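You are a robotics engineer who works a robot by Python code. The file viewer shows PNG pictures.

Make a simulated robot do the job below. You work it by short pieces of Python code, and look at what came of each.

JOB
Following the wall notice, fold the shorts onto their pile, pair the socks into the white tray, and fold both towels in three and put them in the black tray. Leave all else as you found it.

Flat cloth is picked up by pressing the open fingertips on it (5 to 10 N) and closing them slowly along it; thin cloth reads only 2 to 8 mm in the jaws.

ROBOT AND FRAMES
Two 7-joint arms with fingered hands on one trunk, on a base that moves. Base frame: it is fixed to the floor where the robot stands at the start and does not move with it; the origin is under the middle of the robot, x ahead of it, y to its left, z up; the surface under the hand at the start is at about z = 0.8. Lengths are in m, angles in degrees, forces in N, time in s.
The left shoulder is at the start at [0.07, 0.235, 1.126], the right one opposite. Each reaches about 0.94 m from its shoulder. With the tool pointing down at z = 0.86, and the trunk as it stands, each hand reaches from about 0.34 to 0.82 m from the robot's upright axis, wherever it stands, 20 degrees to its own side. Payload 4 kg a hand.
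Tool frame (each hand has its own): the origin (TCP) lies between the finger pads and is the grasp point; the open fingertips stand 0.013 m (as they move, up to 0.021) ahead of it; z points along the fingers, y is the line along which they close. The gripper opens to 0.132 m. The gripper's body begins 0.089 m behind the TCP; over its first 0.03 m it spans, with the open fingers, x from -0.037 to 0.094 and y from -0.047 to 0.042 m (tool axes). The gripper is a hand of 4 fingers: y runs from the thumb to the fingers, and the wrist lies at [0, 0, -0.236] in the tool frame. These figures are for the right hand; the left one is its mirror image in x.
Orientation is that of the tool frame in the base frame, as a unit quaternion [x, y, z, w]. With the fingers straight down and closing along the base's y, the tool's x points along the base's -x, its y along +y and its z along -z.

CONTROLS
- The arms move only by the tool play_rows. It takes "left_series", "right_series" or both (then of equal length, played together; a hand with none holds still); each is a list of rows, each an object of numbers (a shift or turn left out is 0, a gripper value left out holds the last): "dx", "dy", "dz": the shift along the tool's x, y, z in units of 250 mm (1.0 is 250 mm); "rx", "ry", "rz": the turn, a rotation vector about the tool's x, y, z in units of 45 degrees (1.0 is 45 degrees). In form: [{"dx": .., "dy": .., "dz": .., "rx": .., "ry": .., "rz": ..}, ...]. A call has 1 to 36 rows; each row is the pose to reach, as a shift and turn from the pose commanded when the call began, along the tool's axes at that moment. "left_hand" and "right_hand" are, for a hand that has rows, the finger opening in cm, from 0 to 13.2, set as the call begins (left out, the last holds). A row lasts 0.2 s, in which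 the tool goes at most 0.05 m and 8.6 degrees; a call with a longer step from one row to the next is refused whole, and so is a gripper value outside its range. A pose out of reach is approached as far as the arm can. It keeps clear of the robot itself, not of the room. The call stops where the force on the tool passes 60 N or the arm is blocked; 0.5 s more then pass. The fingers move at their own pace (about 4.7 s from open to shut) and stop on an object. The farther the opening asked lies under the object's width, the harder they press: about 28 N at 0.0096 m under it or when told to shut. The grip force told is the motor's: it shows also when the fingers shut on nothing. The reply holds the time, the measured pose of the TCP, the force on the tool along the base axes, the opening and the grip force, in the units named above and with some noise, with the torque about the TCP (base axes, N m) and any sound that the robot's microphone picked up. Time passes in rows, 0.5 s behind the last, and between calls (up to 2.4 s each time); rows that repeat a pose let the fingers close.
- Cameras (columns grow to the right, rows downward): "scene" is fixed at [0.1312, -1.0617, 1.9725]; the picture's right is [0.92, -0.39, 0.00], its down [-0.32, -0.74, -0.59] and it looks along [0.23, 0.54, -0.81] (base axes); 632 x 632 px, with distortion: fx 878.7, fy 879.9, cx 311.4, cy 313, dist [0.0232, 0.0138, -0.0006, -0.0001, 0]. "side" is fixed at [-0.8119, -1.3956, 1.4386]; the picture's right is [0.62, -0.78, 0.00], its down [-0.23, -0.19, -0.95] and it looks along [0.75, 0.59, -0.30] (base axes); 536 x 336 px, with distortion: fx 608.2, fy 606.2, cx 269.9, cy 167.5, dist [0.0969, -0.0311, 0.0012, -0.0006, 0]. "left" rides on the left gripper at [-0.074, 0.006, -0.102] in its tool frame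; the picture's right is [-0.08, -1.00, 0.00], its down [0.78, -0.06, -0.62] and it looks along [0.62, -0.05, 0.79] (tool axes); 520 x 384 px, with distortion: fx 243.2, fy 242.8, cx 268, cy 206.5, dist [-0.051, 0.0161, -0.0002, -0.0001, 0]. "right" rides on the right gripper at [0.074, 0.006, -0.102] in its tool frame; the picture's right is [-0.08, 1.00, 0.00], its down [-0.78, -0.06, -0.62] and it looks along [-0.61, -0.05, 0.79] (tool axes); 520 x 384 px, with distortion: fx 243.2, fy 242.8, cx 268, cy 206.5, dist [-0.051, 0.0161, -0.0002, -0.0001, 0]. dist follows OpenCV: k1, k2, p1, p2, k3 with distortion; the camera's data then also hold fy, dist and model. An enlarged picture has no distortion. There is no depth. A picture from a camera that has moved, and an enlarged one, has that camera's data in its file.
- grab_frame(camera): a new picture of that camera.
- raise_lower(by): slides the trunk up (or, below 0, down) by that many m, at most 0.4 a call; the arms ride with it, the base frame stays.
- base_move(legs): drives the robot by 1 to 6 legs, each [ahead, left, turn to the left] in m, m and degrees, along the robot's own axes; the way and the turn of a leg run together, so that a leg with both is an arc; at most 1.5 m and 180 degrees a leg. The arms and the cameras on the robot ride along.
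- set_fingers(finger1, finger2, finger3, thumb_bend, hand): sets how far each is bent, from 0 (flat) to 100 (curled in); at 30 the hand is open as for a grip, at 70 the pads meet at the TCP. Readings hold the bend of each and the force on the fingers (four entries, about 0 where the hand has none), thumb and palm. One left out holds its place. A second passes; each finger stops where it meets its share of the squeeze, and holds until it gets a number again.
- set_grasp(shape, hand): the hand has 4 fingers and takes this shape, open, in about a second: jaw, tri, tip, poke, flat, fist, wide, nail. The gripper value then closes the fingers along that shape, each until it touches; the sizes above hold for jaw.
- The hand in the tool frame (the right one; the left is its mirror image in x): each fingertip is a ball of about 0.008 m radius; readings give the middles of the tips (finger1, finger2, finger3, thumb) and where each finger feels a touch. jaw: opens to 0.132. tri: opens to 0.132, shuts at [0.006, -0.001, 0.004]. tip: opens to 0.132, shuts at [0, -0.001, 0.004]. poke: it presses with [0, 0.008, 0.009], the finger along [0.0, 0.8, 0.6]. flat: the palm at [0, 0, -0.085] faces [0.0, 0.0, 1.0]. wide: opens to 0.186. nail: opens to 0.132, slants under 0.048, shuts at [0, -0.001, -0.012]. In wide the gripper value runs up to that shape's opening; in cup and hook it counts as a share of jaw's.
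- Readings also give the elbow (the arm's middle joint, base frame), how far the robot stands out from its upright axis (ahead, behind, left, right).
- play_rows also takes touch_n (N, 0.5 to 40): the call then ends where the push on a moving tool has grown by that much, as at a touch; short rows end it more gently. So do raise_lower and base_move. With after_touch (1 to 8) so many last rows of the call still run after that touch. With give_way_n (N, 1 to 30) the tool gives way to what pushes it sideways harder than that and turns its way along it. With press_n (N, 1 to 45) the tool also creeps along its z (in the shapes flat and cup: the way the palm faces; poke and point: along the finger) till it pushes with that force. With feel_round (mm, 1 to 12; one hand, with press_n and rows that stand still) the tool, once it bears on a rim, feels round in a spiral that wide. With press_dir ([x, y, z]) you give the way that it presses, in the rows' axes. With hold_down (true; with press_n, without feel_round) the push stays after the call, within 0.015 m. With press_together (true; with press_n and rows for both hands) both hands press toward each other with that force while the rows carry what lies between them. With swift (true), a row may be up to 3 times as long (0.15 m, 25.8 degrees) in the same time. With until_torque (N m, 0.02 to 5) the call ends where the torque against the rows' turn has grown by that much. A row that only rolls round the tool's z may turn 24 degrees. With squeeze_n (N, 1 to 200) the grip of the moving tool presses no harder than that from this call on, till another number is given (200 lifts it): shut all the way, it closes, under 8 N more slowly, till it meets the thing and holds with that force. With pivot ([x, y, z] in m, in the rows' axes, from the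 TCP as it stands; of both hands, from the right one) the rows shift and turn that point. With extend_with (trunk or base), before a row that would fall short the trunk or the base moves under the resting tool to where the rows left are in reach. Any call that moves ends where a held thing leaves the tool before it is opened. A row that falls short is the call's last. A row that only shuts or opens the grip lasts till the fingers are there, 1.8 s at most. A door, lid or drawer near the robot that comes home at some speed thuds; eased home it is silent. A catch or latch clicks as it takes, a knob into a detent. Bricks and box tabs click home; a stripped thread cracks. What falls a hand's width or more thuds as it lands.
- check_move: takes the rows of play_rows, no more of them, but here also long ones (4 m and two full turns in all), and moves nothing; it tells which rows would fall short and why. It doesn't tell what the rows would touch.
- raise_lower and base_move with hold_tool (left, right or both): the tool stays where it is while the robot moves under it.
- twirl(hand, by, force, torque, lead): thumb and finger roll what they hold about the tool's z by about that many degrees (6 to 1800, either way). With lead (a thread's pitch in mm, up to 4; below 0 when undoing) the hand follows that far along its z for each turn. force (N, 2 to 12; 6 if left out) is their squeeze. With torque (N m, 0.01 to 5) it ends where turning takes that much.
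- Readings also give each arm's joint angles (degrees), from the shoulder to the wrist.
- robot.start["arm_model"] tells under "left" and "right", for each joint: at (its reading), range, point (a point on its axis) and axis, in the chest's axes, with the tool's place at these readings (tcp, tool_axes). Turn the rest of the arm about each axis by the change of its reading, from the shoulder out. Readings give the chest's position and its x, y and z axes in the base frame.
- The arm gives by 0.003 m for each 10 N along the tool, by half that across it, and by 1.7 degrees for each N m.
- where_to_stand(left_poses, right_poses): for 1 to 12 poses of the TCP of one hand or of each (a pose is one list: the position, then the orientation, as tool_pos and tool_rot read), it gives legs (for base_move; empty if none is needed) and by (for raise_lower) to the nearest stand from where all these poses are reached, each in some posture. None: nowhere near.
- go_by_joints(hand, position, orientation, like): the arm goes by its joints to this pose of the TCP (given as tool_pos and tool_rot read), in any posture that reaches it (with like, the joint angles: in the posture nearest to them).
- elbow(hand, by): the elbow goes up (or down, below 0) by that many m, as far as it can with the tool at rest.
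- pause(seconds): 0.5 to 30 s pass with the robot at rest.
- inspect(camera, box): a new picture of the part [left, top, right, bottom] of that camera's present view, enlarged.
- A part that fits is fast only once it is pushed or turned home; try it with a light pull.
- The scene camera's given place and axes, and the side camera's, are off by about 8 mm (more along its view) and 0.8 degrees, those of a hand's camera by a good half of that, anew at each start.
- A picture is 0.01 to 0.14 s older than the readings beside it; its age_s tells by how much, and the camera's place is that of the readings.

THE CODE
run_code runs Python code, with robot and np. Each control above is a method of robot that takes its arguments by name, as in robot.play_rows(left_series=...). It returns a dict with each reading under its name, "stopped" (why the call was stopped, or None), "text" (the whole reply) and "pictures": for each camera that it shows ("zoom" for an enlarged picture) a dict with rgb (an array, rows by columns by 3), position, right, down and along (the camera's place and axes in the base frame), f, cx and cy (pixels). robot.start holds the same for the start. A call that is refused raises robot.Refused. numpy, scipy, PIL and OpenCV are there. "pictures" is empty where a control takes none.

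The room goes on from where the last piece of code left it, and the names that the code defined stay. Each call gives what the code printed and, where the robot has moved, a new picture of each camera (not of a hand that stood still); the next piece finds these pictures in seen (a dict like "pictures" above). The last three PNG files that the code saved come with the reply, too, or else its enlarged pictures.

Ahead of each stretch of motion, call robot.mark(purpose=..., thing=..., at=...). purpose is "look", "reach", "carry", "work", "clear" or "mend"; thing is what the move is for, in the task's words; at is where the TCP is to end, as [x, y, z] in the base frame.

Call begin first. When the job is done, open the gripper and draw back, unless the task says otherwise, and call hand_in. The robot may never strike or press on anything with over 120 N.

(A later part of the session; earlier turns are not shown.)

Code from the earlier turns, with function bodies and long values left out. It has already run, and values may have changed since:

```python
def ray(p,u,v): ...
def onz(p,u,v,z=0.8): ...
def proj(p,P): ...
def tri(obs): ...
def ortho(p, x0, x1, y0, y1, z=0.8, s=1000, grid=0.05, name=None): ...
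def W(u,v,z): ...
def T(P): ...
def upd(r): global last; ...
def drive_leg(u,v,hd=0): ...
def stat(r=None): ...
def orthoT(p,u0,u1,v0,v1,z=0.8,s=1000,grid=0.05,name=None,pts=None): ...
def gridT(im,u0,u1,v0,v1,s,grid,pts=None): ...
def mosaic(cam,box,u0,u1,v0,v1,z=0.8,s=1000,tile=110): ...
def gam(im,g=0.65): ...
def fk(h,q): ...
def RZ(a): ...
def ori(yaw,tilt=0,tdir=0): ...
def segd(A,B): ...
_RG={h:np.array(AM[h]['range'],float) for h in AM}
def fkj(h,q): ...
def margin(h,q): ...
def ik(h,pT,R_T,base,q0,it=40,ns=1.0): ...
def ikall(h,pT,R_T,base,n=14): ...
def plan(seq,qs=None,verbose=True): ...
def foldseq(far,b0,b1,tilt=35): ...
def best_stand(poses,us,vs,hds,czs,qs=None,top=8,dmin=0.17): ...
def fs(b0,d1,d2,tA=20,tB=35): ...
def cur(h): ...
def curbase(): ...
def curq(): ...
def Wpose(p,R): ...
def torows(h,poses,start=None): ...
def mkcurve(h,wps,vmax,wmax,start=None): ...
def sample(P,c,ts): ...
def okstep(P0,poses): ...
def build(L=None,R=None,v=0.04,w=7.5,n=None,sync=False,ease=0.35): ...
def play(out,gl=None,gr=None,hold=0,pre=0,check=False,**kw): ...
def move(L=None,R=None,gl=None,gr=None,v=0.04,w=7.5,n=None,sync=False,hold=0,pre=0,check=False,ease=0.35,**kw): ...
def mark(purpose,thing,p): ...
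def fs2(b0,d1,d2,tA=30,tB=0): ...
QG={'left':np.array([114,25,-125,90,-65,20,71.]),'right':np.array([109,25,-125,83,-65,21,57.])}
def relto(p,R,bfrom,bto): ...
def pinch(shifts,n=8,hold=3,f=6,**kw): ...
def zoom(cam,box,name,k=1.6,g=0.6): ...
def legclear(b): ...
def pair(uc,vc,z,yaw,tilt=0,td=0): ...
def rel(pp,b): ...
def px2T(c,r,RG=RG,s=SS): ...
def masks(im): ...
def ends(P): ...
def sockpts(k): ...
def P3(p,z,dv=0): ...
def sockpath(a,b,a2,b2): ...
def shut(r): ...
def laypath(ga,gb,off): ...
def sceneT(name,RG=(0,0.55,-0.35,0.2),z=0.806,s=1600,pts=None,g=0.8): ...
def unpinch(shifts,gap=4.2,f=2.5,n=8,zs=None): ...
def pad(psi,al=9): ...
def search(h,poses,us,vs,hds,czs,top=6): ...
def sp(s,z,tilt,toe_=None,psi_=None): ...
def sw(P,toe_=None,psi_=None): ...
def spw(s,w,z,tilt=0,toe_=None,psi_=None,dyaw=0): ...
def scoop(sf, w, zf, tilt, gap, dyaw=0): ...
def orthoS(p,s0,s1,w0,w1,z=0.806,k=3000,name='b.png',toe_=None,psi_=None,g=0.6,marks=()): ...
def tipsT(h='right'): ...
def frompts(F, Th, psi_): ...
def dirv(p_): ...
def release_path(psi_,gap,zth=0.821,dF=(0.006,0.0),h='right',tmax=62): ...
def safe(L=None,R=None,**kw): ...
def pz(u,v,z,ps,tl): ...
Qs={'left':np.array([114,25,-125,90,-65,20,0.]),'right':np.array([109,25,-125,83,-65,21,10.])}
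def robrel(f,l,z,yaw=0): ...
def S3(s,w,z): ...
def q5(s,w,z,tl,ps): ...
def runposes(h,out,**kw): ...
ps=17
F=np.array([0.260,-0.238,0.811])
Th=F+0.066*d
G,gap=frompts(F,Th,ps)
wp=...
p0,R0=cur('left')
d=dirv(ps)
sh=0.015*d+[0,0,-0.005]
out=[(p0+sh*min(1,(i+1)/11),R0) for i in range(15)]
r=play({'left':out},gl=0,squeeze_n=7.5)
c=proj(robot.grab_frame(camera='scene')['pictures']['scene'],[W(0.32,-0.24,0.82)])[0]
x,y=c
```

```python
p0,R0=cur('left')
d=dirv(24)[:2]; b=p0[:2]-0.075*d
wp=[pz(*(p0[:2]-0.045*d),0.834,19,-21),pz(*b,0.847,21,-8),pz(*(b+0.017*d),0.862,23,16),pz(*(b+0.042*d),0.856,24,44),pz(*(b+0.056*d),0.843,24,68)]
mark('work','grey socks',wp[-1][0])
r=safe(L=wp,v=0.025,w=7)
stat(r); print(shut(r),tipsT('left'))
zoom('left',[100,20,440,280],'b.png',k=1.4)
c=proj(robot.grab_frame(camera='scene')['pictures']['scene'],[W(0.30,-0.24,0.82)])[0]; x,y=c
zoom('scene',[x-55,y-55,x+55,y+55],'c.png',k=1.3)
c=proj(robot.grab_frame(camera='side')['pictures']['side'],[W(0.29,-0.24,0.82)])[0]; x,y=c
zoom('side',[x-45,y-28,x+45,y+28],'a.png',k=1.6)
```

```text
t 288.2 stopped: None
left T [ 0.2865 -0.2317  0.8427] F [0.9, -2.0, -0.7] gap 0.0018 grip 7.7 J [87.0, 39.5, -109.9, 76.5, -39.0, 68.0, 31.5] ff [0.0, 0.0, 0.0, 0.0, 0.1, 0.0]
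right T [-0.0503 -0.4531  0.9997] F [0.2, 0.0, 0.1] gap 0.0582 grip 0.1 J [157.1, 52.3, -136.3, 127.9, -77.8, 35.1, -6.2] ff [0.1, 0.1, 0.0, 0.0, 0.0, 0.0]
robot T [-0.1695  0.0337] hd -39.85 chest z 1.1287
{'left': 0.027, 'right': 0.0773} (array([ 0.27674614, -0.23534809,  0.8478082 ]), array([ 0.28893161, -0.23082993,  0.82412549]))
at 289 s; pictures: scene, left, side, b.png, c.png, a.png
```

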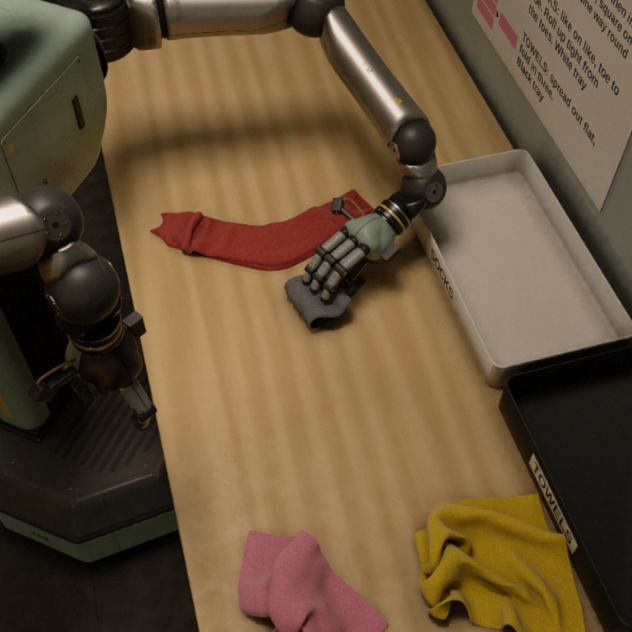

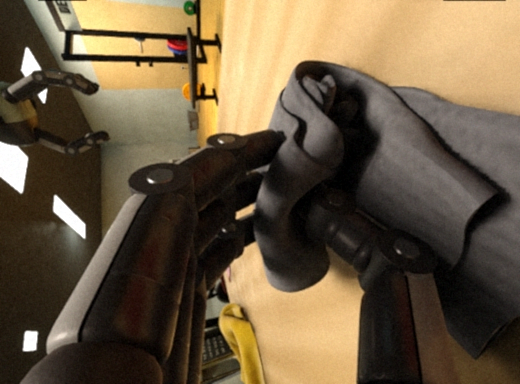

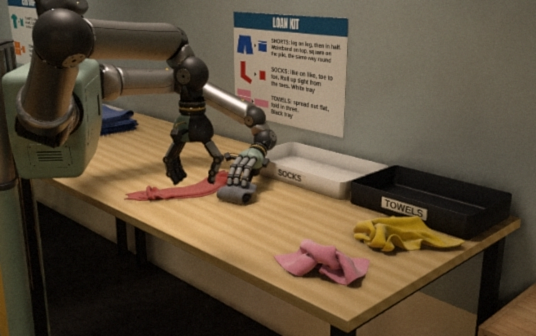

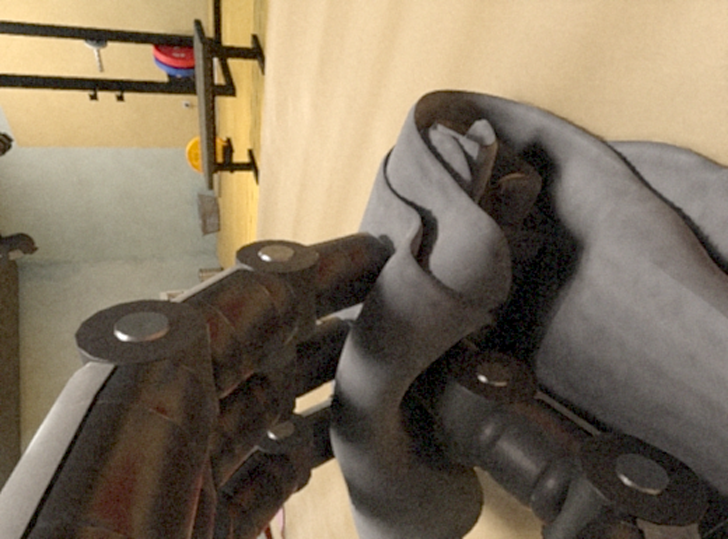

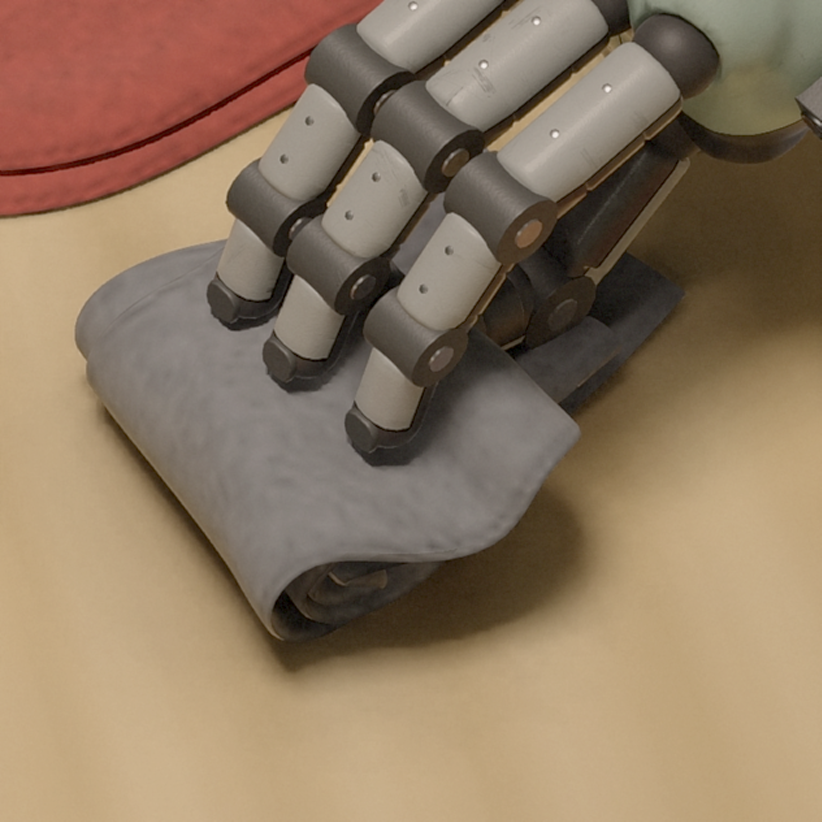

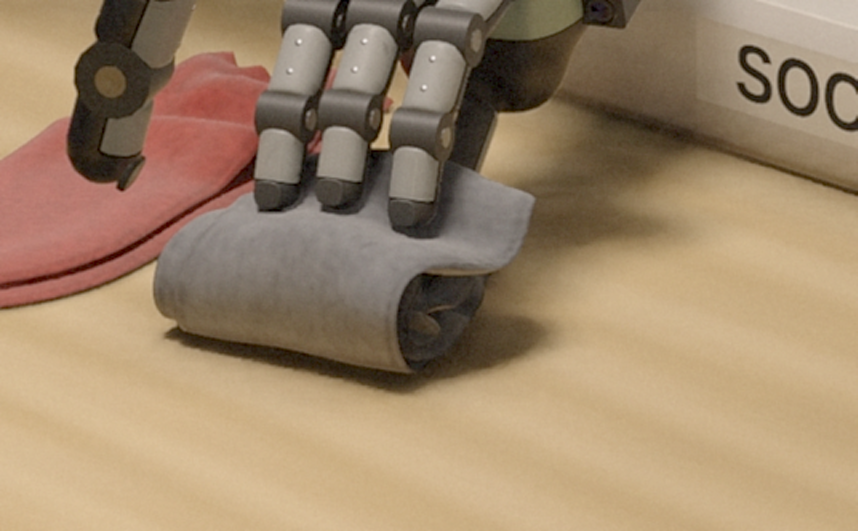

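```python
out=release_path(24,0.05,zth=0.826,dF=(0.026,-0.006),h='left',tmax=64)
mark('work','grey socks',out[-1][0])
r=runposes('left',out,gl=5.0)
stat(r); print(shut(r),tipsT('left'))
zoom('left',[100,20,440,280],'b.png',k=1.4)
c=proj(robot.grab_frame(camera='scene')['pictures']['scene'],[W(0.31,-0.24,0.82)])[0]; x,y=c
zoom('scene',[x-55,y-55,x+55,y+55],'c.png',k=1.3)
sceneT('a.png',RG=(0.2,0.5,-0.35,-0.05),s=2800)
```

```text
t 291.0 stopped: None
left T [ 0.331  -0.2112  0.8398] F [0.0, -0.5, -0.3] gap 0.0504 grip 0.0 J [113.2, 29.9, -122.4, 95.8, -58.4, 28.5, 41.2] ff [0.0, 0.1, 0.0, 0.0, 0.1, 0.0]
right T [-0.051  -0.4535  0.9997] F [0.1, -0.1, 0.3] gap 0.0582 grip 0.1 J [157.2, 52.2, -136.3, 127.8, -77.9, 35.2, -6.3] ff [0.0, 0.0, 0.0, 0.0, 0.0, 0.0]
robot T [-0.1695  0.0337] hd -39.85 chest z 1.1275
{'left': 0.0673, 'right': 0.0773} (array([ 0.30102682, -0.22494833,  0.84233073]), array([ 0.36097088, -0.19820079,  0.82744253]))
at 291 s; pictures: scene, left, side, b.png, c.png, a.png
```

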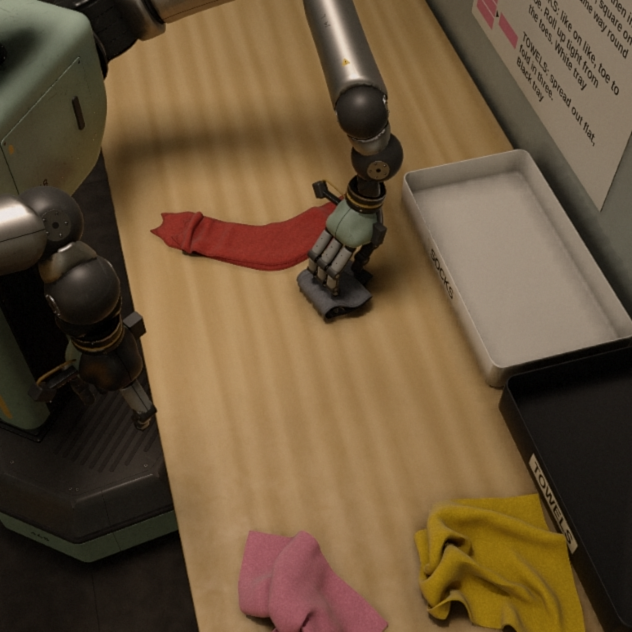

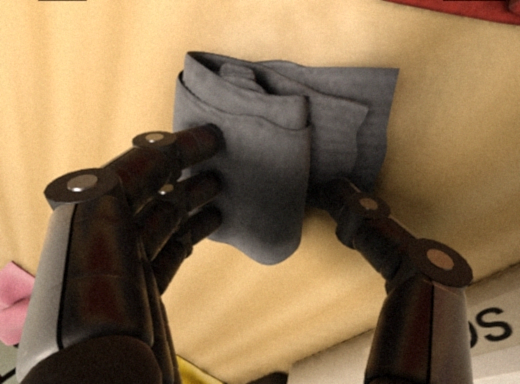

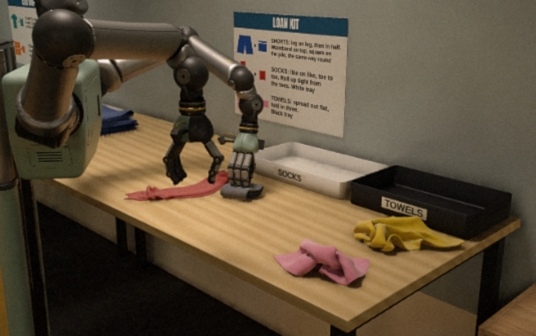

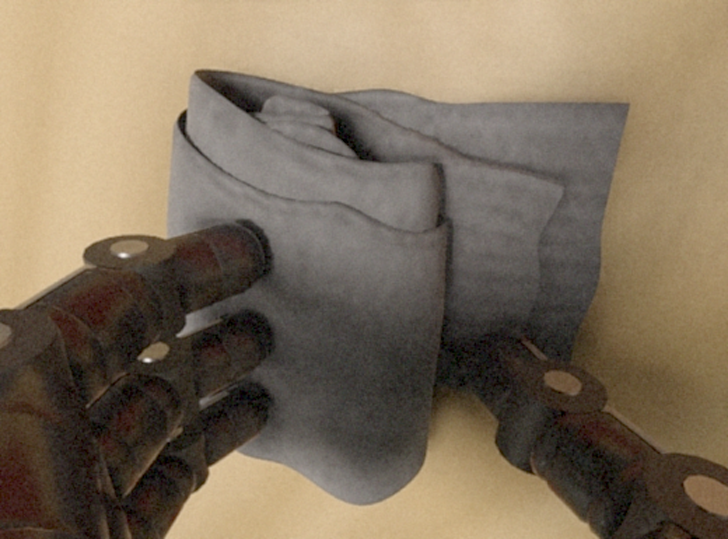

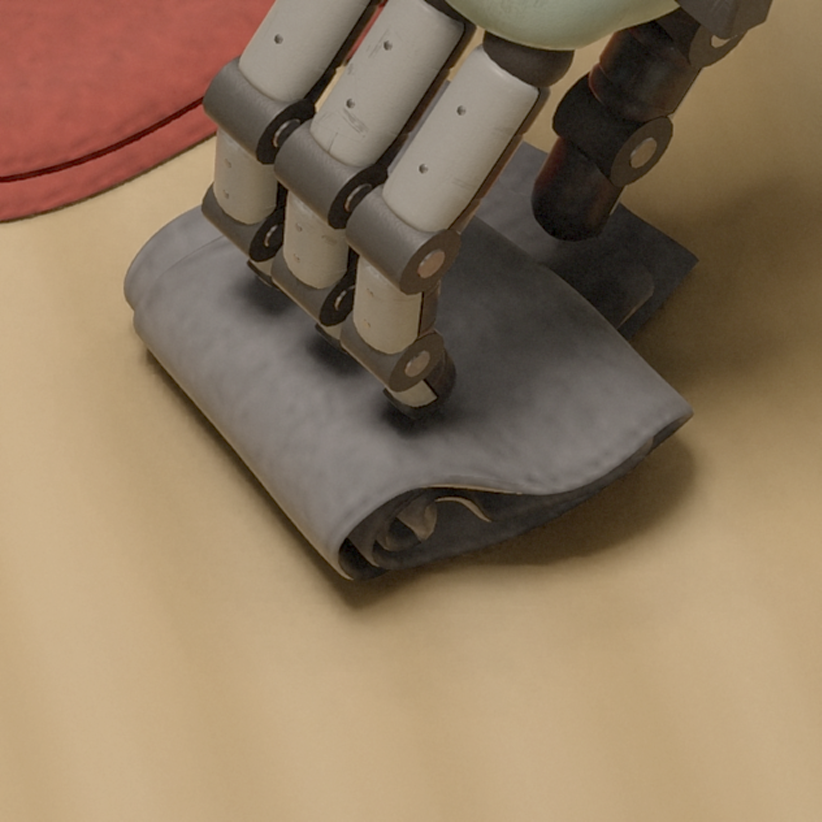

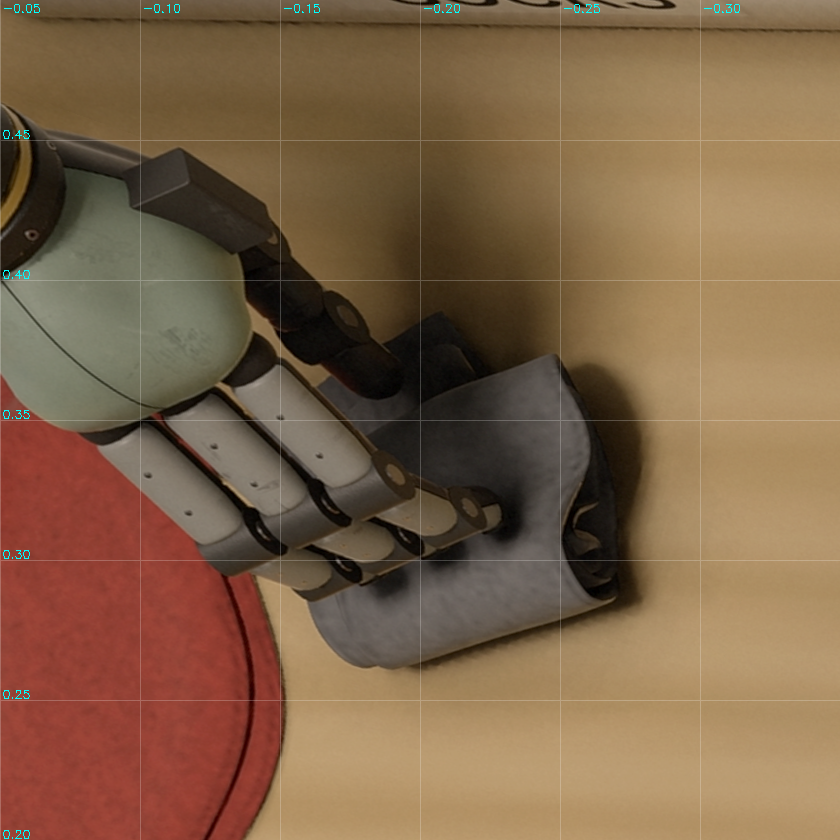

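```python
sceneT('a.png',RG=(0.42,0.8,-0.55,0.02),z=0.80,s=1500)
for (u,v,ps_) in [(0.62,-0.36,80),(0.62,-0.30,70),(0.60,-0.33,60),(0.62,-0.28,85)]:
    d=dirv(ps_)[:2]; e=np.array([u,v]); b=e-0.04*d
    wp=[pz(0.29,-0.23,0.83,20,-25),pz(0.33,-0.25,0.97,35,-10),pz(*(b+0.02*d),0.95,ps_,0),pz(*b,0.86,ps_,10),pz(*e,0.843,ps_,60)]
    print(u,v,ps_,move(L=wp,check=True)[:400])
```

```text
0.62 -0.36 80 left hand would fall short: row 10, 11, 12, 13, 14, 15, 16, 17, 18, 19, 20 (row 10: joint 3, 5 at its end (1 is at the shoulder); short by 0.013 m and 1.0 degrees; the last pose is in reach with the trunk moved by -0.1 m; with extend_with the robot looks for a place from which the rows are in reach)
left fingertips at the last pose, as now bent (base frame): [[0.775, -0.44, 0.869], [0.797, -0.446,
0.62 -0.3 70 left hand would fall short: row 11, 12, 13, 14, 15, 16, 17, 18, 19, 20 (row 11: joint 3, 5 at its end (1 is at the shoulder); short by 0.079 m and 7.0 degrees; no clear posture reaches the last pose from here; it does with the base 0.1 m ahead and 0.0 to the left; it does with the tool turned by [14.0, -19.0, 18.0] degrees about the base axes; with extend_with the robot looks for a place from whic
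0.6 -0.33 60 left hand would fall short: row 10, 11, 12, 13, 14, 15, 16, 17, 18, 19 (row 10: joint 3 at its end (1 is at the shoulder); short by 0.059 m and 4.0 degrees; no clear posture reaches the last pose from here; it does with the base 0.1 m ahead and 0.0 to the left and the trunk moved by -0.15; it does with the tool turned by [-9.0, -12.0, 26.0] degrees about the base axes; with extend_with the robot l
0.62 -0.28 85 left hand would fall short: row 11, 12, 13, 14, 15, 16 (row 11: joint 3, 5 at its end (1 is at the shoulder); short by 0.076 m and 10.0 degrees; another posture of the arm reaches the last pose; with extend_with the robot looks for a place from which the rows are in reach)
left fingertips at the last pose, as now bent (base frame): [[0.785, -0.362, 0.869], [0.808, -0.367, 0.869], [0.83, -0.372, 0.
at 291 s; pictures: scene, side, a.png
```

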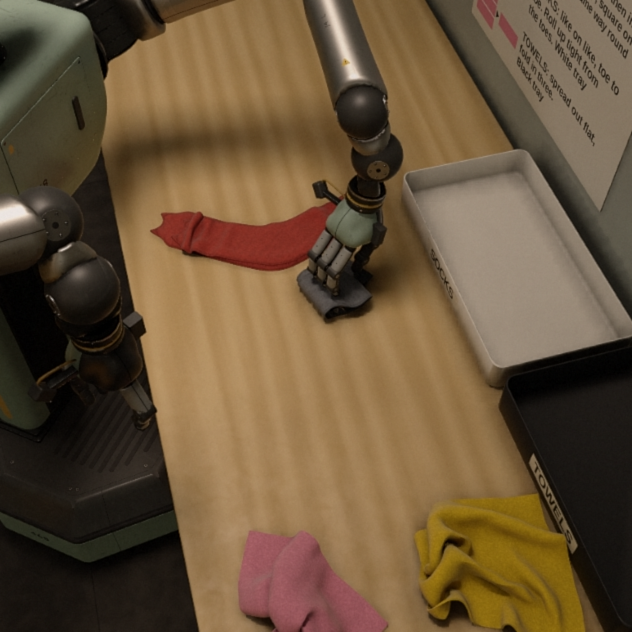

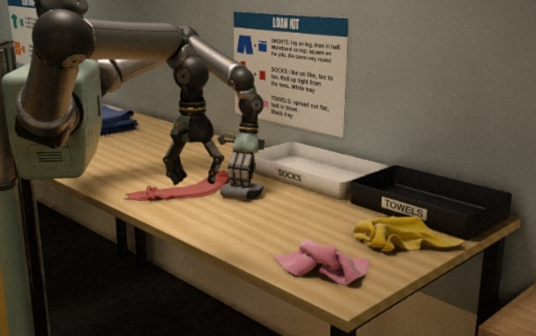

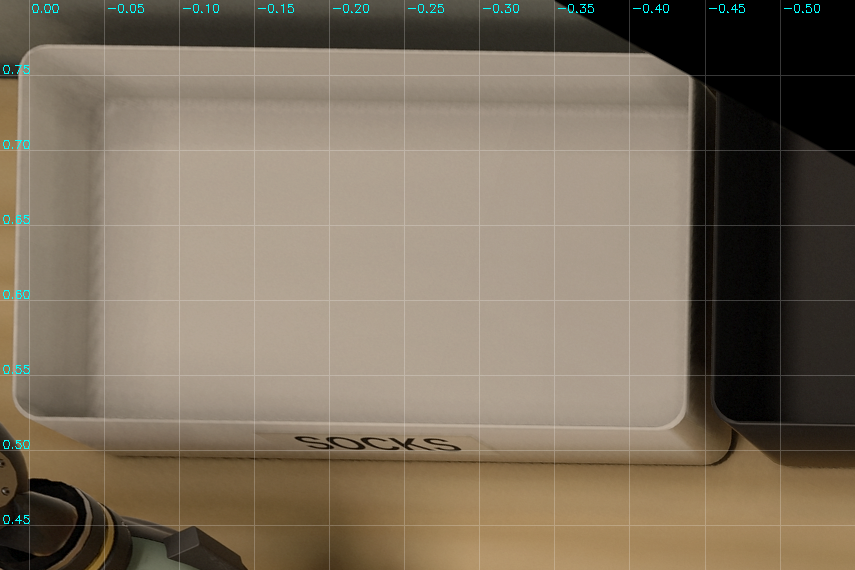

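```python
print(Qs, QG, curbase(), curq())
def trayposes(u,v,ps_,tl=60):
    d=dirv(ps_)[:2]; e=np.array([u,v]); b=e-0.04*d
    return [pz(*(b+0.02*d),0.96,ps_,0),pz(*b,0.86,ps_,10),pz(*(b+0.02*d),0.85,ps_,35),pz(*e,0.843,ps_,tl),pz(*(e+0.04*d),0.84,ps_,12),pz(*(e+0.04*d),0.93,ps_,12)]
for (u,v,ps_) in [(0.61,-0.36,85),(0.61,-0.36,100),(0.61,-0.33,70)]:
    print(u,v,ps_)
    search('left',trayposes(u,v,ps_),[-0.17,-0.12,-0.08],[-0.1,-0.03,0.04],[-25,-40,-55],[1.08,1.13],top=6)
```

```text
{'left': array([ 114.,   25., -125.,   90.,  -65.,   20.,    0.]), 'right': array([ 109.,   25., -125.,   83.,  -65.,   21.,   10.])} {'left': array([ 114.,   25., -125.,   90.,  -65.,   20.,   71.]), 'right': array([ 109.,   25., -125.,   83.,  -65.,   21.,   57.])} (np.float64(-0.16654721610598067), np.float64(0.031757279596145827), np.float64(-39.85), np.float64(1.1275)) {'left': array([ 113.2,   29.9, -122.4,   95.8,  -58.4,   28.5,   41.2]), 'right': array([ 157.2,   52.2, -136.3,  127.8,  -77.9,   35.2,   -6.3])}
0.61 -0.36 85
left [(5.5, (-0.08, -0.1, -55, 1.13)), (3.0, (-0.12, -0.1, -55, 1.13)), (1.9, (-0.08, -0.1, -55, 1.08)), (1.0, (-0.08, -0.03, -55, 1.13)), (-3.8, (-0.08, -0.1, -40, 1.13)), (-6.6, (-0.12, -0.1, -55, 1.08))]
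0.61 -0.36 100
left [(5.2, (-0.08, -0.1, -55, 1.13)), (2.7, (-0.12, -0.1, -55, 1.13)), (1.5, (-0.08, -0.1, -55, 1.08)), (1.0, (-0.08, -0.03, -55, 1.13)), (-8.1, (-0.12, -0.1, -55, 1.08)), (-10.2, (-0.08, -0.1, -40, 1.13))]
0.61 -0.33 70
left [(6.4, (-0.08, -0.1, -40, 1.13)), (5.7, (-0.08, -0.03, -55, 1.13)), (5.2, (-0.08, -0.1, -55, 1.13)), (3.4, (-0.12, -0.1, -55, 1.13)), (2.0, (-0.08, -0.1, -55, 1.08)), (1.0, (-0.08, -0.03, -55, 1.08))]
at 291 s; pictures: none, as the robot has not moved
```

```python
print(_RG['left'])
b0=tuple(float(x) for x in curbase())
for (u,v,ps_) in [(0.62,-0.30,120),(0.62,-0.25,135),(0.64,-0.2,150),(0.61,-0.3,100)]:
  for cz in (1.128,1.08):
    print(u,v,ps_,cz)
    plan([((b0[0],b0[1],b0[2],cz),x,None) for x in trayposes(u,v,ps_,55)],qs=curq())
```

```text
[[ -66.  170.]
 [ -23.  147.]
 [-147.  147.]
 [   2.  144.]
 [ -84.   84.]
 [-115.  115.]
 [-172.  172.]]
0.62 -0.3 120 1.128
(-0.16654721610598067, 0.031757279596145827, -39.85, 1.128)  l m=-101 q=[109, 3, -146, 29, -58, 61, 112] el=[0.29, -0.05, 1.22]
(-0.16654721610598067, 0.031757279596145827, -39.85, 1.128)  l m=-73 q=[101, 5, -146, 29, -39, 53, 123] el=[0.31, -0.04, 1.17]
(-0.16654721610598067, 0.031757279596145827, -39.85, 1.128)  l m=31 q=[97, 26, -116, 51, -40, 12, 106] el=[0.37, 0.06, 1.16]
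(-0.16654721610598067, 0.031757279596145827, -39.85, 1.128)  l m=41 q=[87, 45, -106, 76, -18, -8, 99] el=[0.38, 0.17, 1.11]
(-0.16654721610598067, 0.031757279596145827, -39.85, 1.128)  l m=8 q=[98, 8, -139, 27, -57, 44, 103] el=[0.32, -0.03, 1.16]
(-0.16654721610598067, 0.031757279596145827, -39.85, 1.128)  l m=1 q=[106, 5, -146, 24, -61, 55, 102] el=[0.31, -0.04, 1.2]
0.62 -0.3 120 1.08
(-0.16654721610598067, 0.031757279596145827, -39.85, 1.08)  l m=-95 q=[107, -2, -146, 14, -75, 62, 93] el=[0.28, -0.07, 1.16]
(-0.16654721610598067, 0.031757279596145827, -39.85, 1.08)  l m=-77 q=[99, 0, -146, 13, -51, 62, 112] el=[0.29, -0.07, 1.11]
(-0.16654721610598067, 0.031757279596145827, -39.85, 1.08)  l m=-14 q=[92, 9, -63, 3, -65, -10, 56] el=[0.32, -0.03, 1.11]
(-0.16654721610598067, 0.031757279596145827, -39.85, 1.08)  l m=-64 q=[86, 17, -39, 3, -60, -9, 33] el=[0.35, 0.02, 1.08]
(-0.16654721610598067, 0.031757279596145827, -39.85, 1.08)  l m=21 q=[77, 8, 8, 23, -62, -90, 31] el=[0.33, -0.01, 1.04]
(-0.16654721610598067, 0.031757279596145827, -39.85, 1.08)  l m=14 q=[85, 6, 16, 22, -58, -101, 27] el=[0.33, -0.01, 1.08]
0.62 -0.25 135 1.128
(-0.16654721610598067, 0.031757279596145827, -39.85, 1.128)  l m=-87 q=[104, 1, -146, 16, -75, 63, 106] el=[0.29, -0.06, 1.19]
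(-0.16654721610598067, 0.031757279596145827, -39.85, 1.128)  l m=-44 q=[100, 7, -146, 26, -49, 51, 126] el=[0.32, -0.03, 1.16]
(-0.16654721610598067, 0.031757279596145827, -39.85, 1.128)  l m=34 q=[99, 34, -113, 65, -46, -3, 119] el=[0.38, 0.11, 1.16]
(-0.16654721610598067, 0.031757279596145827, -39.85, 1.128)  l m=40 q=[89, 49, -107, 87, -22, -26, 110] el=[0.38, 0.2, 1.11]
(-0.16654721610598067, 0.031757279596145827, -39.85, 1.128)  l m=17 q=[101, 22, -119, 46, -67, 20, 114] el=[0.36, 0.04, 1.18]
(-0.16654721610598067, 0.031757279596145827, -39.85, 1.128)  l m=15 q=[111, 19, -129, 46, -69, 32, 115] el=[0.34, 0.03, 1.23]
0.62 -0.25 135 1.08
(-0.16654721610598067, 0.031757279596145827, -39.85, 1.08)  l m=-92 q=[108, 1, -146, 17, -79, 63, 102] el=[0.29, -0.05, 1.17]
(-0.16654721610598067, 0.031757279596145827, -39.85, 1.08)  l m=-45 q=[107, 9, -146, 35, -48, 49, 129] el=[0.32, -0.01, 1.16]
(-0.16654721610598067, 0.031757279596145827, -39.85, 1.08)  l m=31 q=[105, 33, -116, 66, -48, 1, 122] el=[0.37, 0.11, 1.15]
(-0.16654721610598067, 0.031757279596145827, -39.85, 1.08)  l m=39 q=[96, 50, -108, 90, -28, -25, 114] el=[0.38, 0.2, 1.09]
(-0.16654721610598067, 0.031757279596145827, -39.85, 1.08)  l m=16 q=[107, 21, -124, 47, -68, 26, 115] el=[0.35, 0.04, 1.16]
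(-0.16654721610598067, 0.031757279596145827, -39.85, 1.08)  l m=13 q=[116, 15, -134, 42, -71, 39, 113] el=[0.32, 0.02, 1.21]
0.64 -0.2 150 1.128
(-0.16654721610598067, 0.031757279596145827, -39.85, 1.128)  l m=-81 q=[105, 6, -146, 16, -77, 62, 114] el=[0.31, -0.03, 1.19]
(-0.16654721610598067, 0.031757279596145827, -39.85, 1.128)  l m=-33 q=[97, 8, -146, 18, -57, 51, 129] el=[0.32, -0.03, 1.14]
(-0.16654721610598067, 0.031757279596145827, -39.85, 1.128)  l m=23 q=[85, 39, -84, 65, -61, -23, 118] el=[0.38, 0.14, 1.11]
(-0.16654721610598067, 0.031757279596145827, -39.85, 1.128)  l m=52 q=[77, 52, -88, 90, -32, -42, 114] el=[0.38, 0.22, 1.07]
(-0.16654721610598067, 0.031757279596145827, -39.85, 1.128)  l m=11 q=[99, 28, -110, 49, -73, 10, 123] el=[0.37, 0.07, 1.17]
(-0.16654721610598067, 0.031757279596145827, -39.85, 1.128)  l m=13 q=[113, 24, -127, 51, -71, 26, 128] el=[0.35, 0.06, 1.24]
0.64 -0.2 150 1.08
(-0.16654721610598067, 0.031757279596145827, -39.85, 1.08)  l m=-83 q=[109, 6, -146, 16, -83, 61, 110] el=[0.31, -0.03, 1.17]
(-0.16654721610598067, 0.031757279596145827, -39.85, 1.08)  l m=-43 q=[106, 12, -146, 32, -54, 49, 134] el=[0.33, -0.0, 1.15]
(-0.16654721610598067, 0.031757279596145827, -39.85, 1.08)  l m=30 q=[106, 37, -115, 69, -54, -7, 133] el=[0.38, 0.13, 1.15]
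(-0.16654721610598067, 0.031757279596145827, -39.85, 1.08)  l m=39 q=[97, 51, -108, 92, -37, -37, 128] el=[0.38, 0.21, 1.1]
(-0.16654721610598067, 0.031757279596145827, -39.85, 1.08)  l m=14 q=[108, 26, -123, 52, -70, 21, 128] el=[0.36, 0.07, 1.16]
(-0.16654721610598067, 0.031757279596145827, -39.85, 1.08)  l m=11 q=[118, 21, -132, 48, -73, 33, 127] el=[0.34, 0.05, 1.22]
0.61 -0.3 100 1.128
(-0.16654721610598067, 0.031757279596145827, -39.85, 1.128)  l m=-95 q=[110, 2, -146, 30, -59, 61, 92] el=[0.29, -0.05, 1.22]
(-0.16654721610598067, 0.031757279596145827, -39.85, 1.128)  l m=-66 q=[101, 5, -146, 29, -38, 56, 105] el=[0.31, -0.04, 1.17]
(-0.16654721610598067, 0.031757279596145827, -39.85, 1.128)  l m=30 q=[96, 25, -117, 44, -39, 29, 87] el=[0.36, 0.05, 1.15]
(-0.16654721610598067, 0.031757279596145827, -39.85, 1.128)  l m=45 q=[85, 44, -102, 65, -20, 17, 82] el=[0.38, 0.17, 1.1]
(-0.16654721610598067, 0.031757279596145827, -39.85, 1.128)  l m=1 q=[97, 7, -146, 22, -51, 56, 87] el=[0.32, -0.03, 1.14]
(-0.16654721610598067, 0.031757279596145827, -39.85, 1.128)  l m=-12 q=[104, 5, -146, 19, -63, 61, 79] el=[0.31, -0.04, 1.19]
0.61 -0.3 100 1.08
(-0.16654721610598067, 0.031757279596145827, -39.85, 1.08)  l m=-89 q=[107, -3, -146, 15, -77, 62, 73] el=[0.28, -0.07, 1.16]
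(-0.16654721610598067, 0.031757279596145827, -39.85, 1.08)  l m=-71 q=[106, 5, -146, 31, -39, 58, 106] el=[0.31, -0.04, 1.15]
(-0.16654721610598067, 0.031757279596145827, -39.85, 1.08)  l m=29 q=[101, 25, -118, 45, -42, 31, 88] el=[0.36, 0.06, 1.13]
(-0.16654721610598067, 0.031757279596145827, -39.85, 1.08)  l m=44 q=[90, 45, -103, 68, -24, 17, 84] el=[0.39, 0.17, 1.08]
(-0.16654721610598067, 0.031757279596145827, -39.85, 1.08)  l m=-2 q=[102, 8, -146, 25, -55, 57, 85] el=[0.32, -0.03, 1.13]
(-0.16654721610598067, 0.031757279596145827, -39.85, 1.08)  l m=-22 q=[113, 9, -146, 33, -57, 59, 87] el=[0.31, -0.01, 1.19]
at 291 s; pictures: none, as the robot has not moved
```

```python
ps=18; d=dirv(ps)
F=np.array([0.257,-0.234,0.8125]); Th=F+0.070*d; Th[2]=0.827
G,gap=frompts(F,Th,ps); print(G[0],gap)
p0,R0=cur('left')
wp=[(p0+[-0.003,0,0.020],ori(ps+90+4,0,ps+180)),(G[0]+[0.010,0.004,0.042],ori(ps+90,-8,ps+180)),(G[0]+[-0.003,-0.001,0.020],G[1]),G]
mark('reach','grey socks',G[0])
r=safe(L=wp,v=0.02,gl=gap*100)
stat(r); print(tipsT('left'))
zoom('left',[100,20,440,280],'b.png',k=1.4)
c=proj(robot.grab_frame(camera='scene')['pictures']['scene'],[W(0.31,-0.24,0.82)])[0]; x,y=c
zoom('scene',[x-55,y-55,x+55,y+55],'c.png',k=1.3)
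```

```text
[ 0.28932243 -0.22349781  0.82464606] 0.054486012617854115
t 292.8 stopped: None
left T [ 0.2893 -0.2225  0.8241] F [-0.3, 0.0, 1.9] gap 0.054 grip 0.0 J [116.1, 11.0, -123.5, 104.0, -67.2, 11.8, 55.7] ff [0.0, 0.0, 0.0, 0.0, 0.0, 0.0]
right T [-0.051  -0.4534  0.9996] F [0.2, 0.0, 0.2] gap 0.0582 grip 0.1 J [157.1, 52.2, -136.3, 127.9, -77.8, 35.1, -6.2] ff [0.0, 0.1, 0.0, 0.0, 0.0, 0.0]
robot T [-0.1695  0.0337] hd -39.85 chest z 1.1284
(array([ 0.25751115, -0.23293475,  0.81233587]), array([ 0.32464999, -0.21141935,  0.82791899]))
at 293 s; pictures: scene, left, side, b.png, c.png
```

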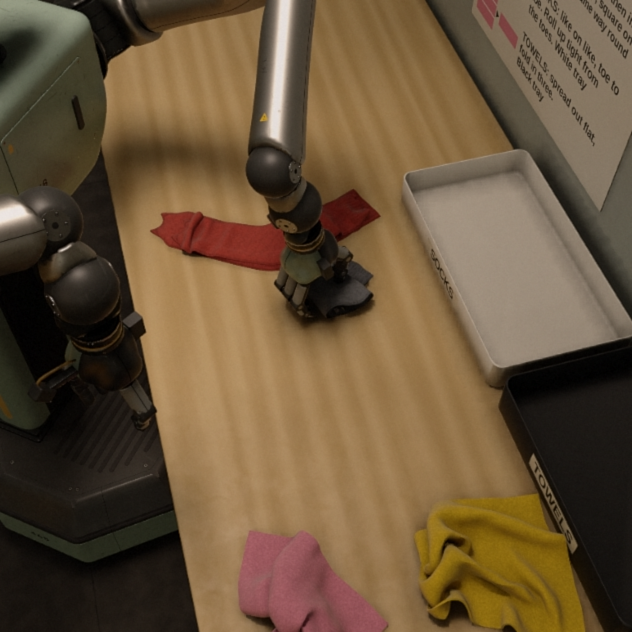

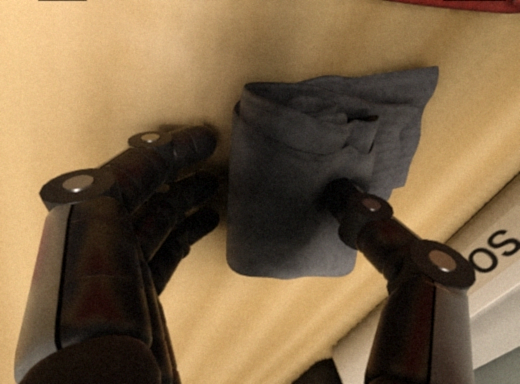

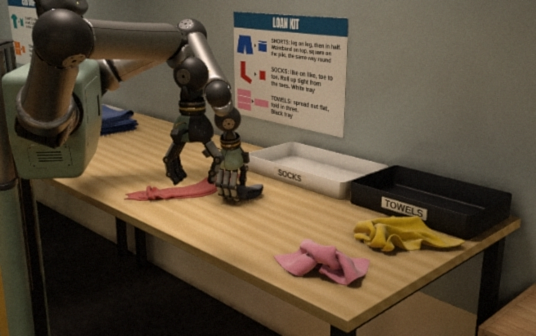

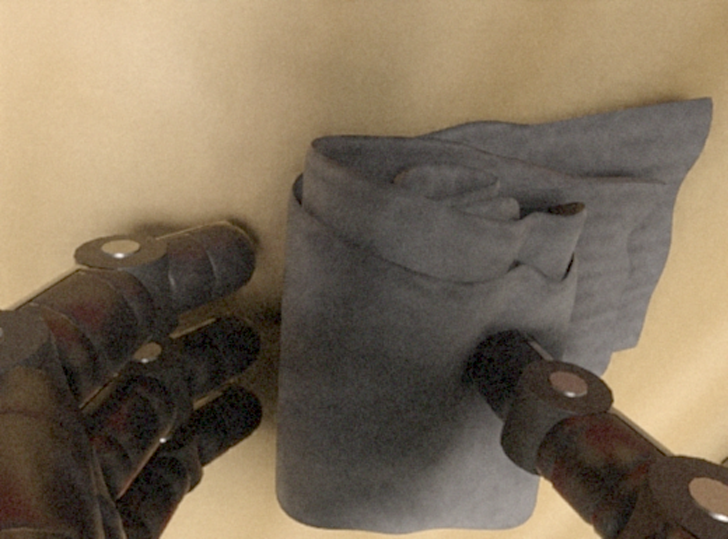

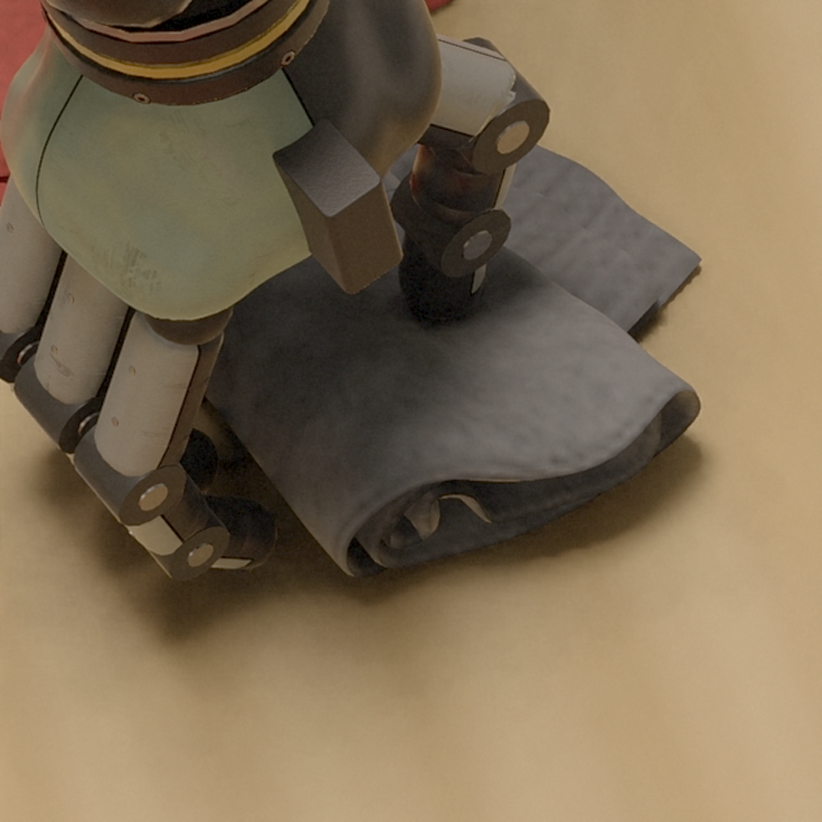

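```python
p0,R0=cur('left'); d=dirv(ps)
sh=0.006*d+[0,0,-0.003]
mark('reach','grey socks',p0+sh)
out=[(p0+sh*min(1,(i+1)/8),R0) for i in range(14)]
r=play({'left':out},gl=0,squeeze_n=8)
stat(r); print(shut(r),tipsT('left'))
zoom('left',[100,20,440,280],'b.png',k=1.4)
c=proj(robot.grab_frame(camera='scene')['pictures']['scene'],[W(0.31,-0.24,0.82)])[0]; x,y=c
zoom('scene',[x-55,y-55,x+55,y+55],'c.png',k=1.3)
```

```text
t 298.5 stopped: None
left T [ 0.294  -0.2218  0.8227] F [-1.5, -1.1, 5.6] gap 0.016 grip 7.6 J [116.0, 11.5, -123.9, 103.7, -67.0, 11.5, 54.9] ff [0.0, 0.0, 0.0, 0.0, 0.0, 0.0]
right T [-0.0514 -0.4536  0.9996] F [0.2, 0.2, 0.3] gap 0.0582 grip 0.0 J [157.0, 52.2, -136.3, 127.8, -77.8, 35.1, -6.2] ff [0.0, 0.1, 0.0, 0.0, 0.0, 0.0]
robot T [-0.1695  0.0337] hd -39.85 chest z 1.1282
{'left': 0.0334, 'right': 0.0773} (array([ 0.2913577 , -0.22225232,  0.81682729]), array([ 0.32190606, -0.21236435,  0.825949  ]))
at 299 s; pictures: scene, left, side, b.png, c.png
```

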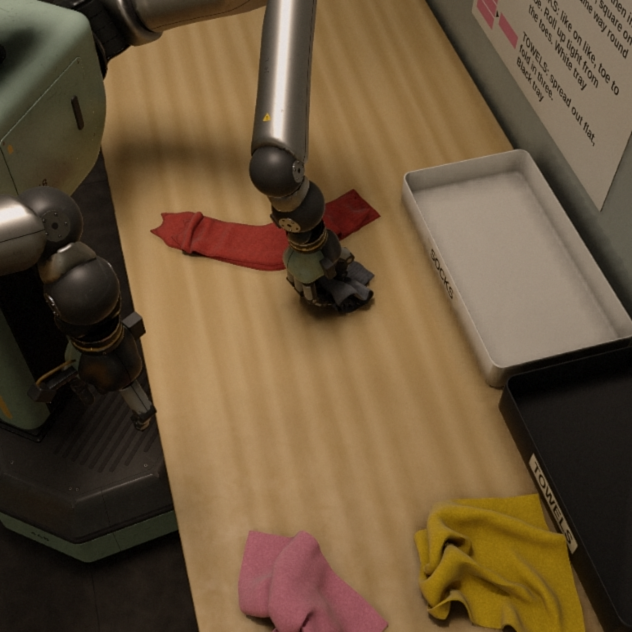

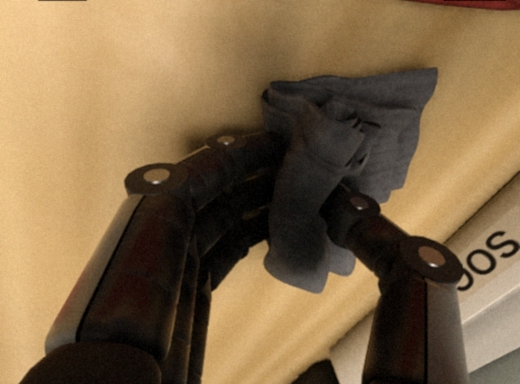

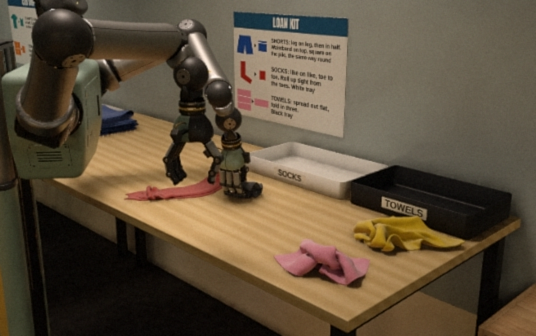

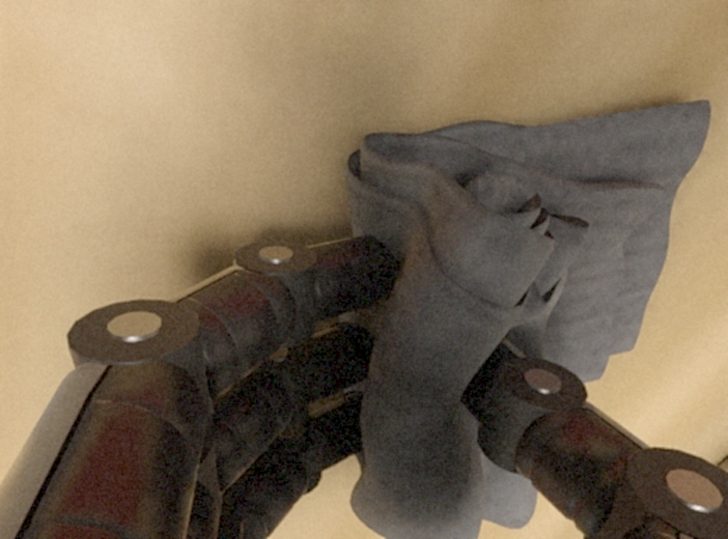

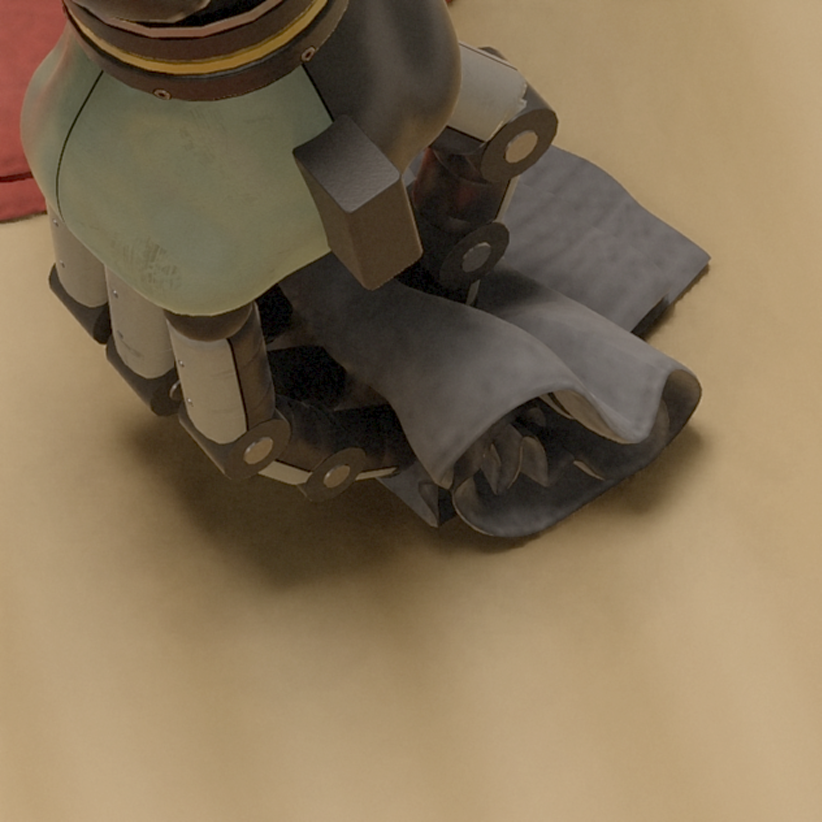

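```python
p0,R0=cur('left')
PS=112; d=dirv(PS)[:2]; e=np.array([0.62,-0.32])
wp=[pz(p0[0]+0.002,p0[1],0.865,22,-6),pz(0.36,-0.24,0.965,50,18),pz(0.52,-0.27,0.985,90,36),pz(*(e+0.015*d),0.935,PS,42)]
mark('carry','grey socks',P3(np.r_[e,0],0.84))
r=safe(L=wp,v=0.04,w=7.5)
stat(r); print(shut(r),tipsT('left'))
zoom('left',[100,20,440,280],'b.png',k=1.4)
c=proj(robot.grab_frame(camera='scene')['pictures']['scene'],[W(0.62,-0.31,0.88)])[0]; x,y=c
zoom('scene',[x-70,y-70,x+70,y+70],'c.png',k=1.3)
c=proj(robot.grab_frame(camera='side')['pictures']['side'],[W(0.62,-0.31,0.9)])[0]; x,y=c
zoom('side',[x-45,y-28,x+45,y+28],'a.png',k=1.6)
```

```text
t 302.7 stopped: None
left T [ 0.616  -0.3059  0.9324] F [0.2, -1.8, -0.1] gap 0.015 grip 8.1 J [101.9, 37.1, -106.6, 64.6, -42.7, 10.8, 97.0] ff [0.1, 0.0, 0.0, 0.1, 0.0, 0.0]
right T [-0.0505 -0.4527  1.0003] F [0.0, 0.0, 0.4] gap 0.0582 grip 0.1 J [157.2, 52.4, -136.3, 128.0, -77.9, 35.1, -6.2] ff [0.0, 0.0, 0.0, 0.0, 0.1, 0.0]
robot T [-0.1695  0.0337] hd -39.85 chest z 1.1282
{'left': 0.0333, 'right': 0.0773} (array([ 0.618679  , -0.31270591,  0.93243343]), array([ 0.60956428, -0.28838643,  0.91150558]))
at 305 s; pictures: scene, left, side, b.png, c.png, a.png
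```

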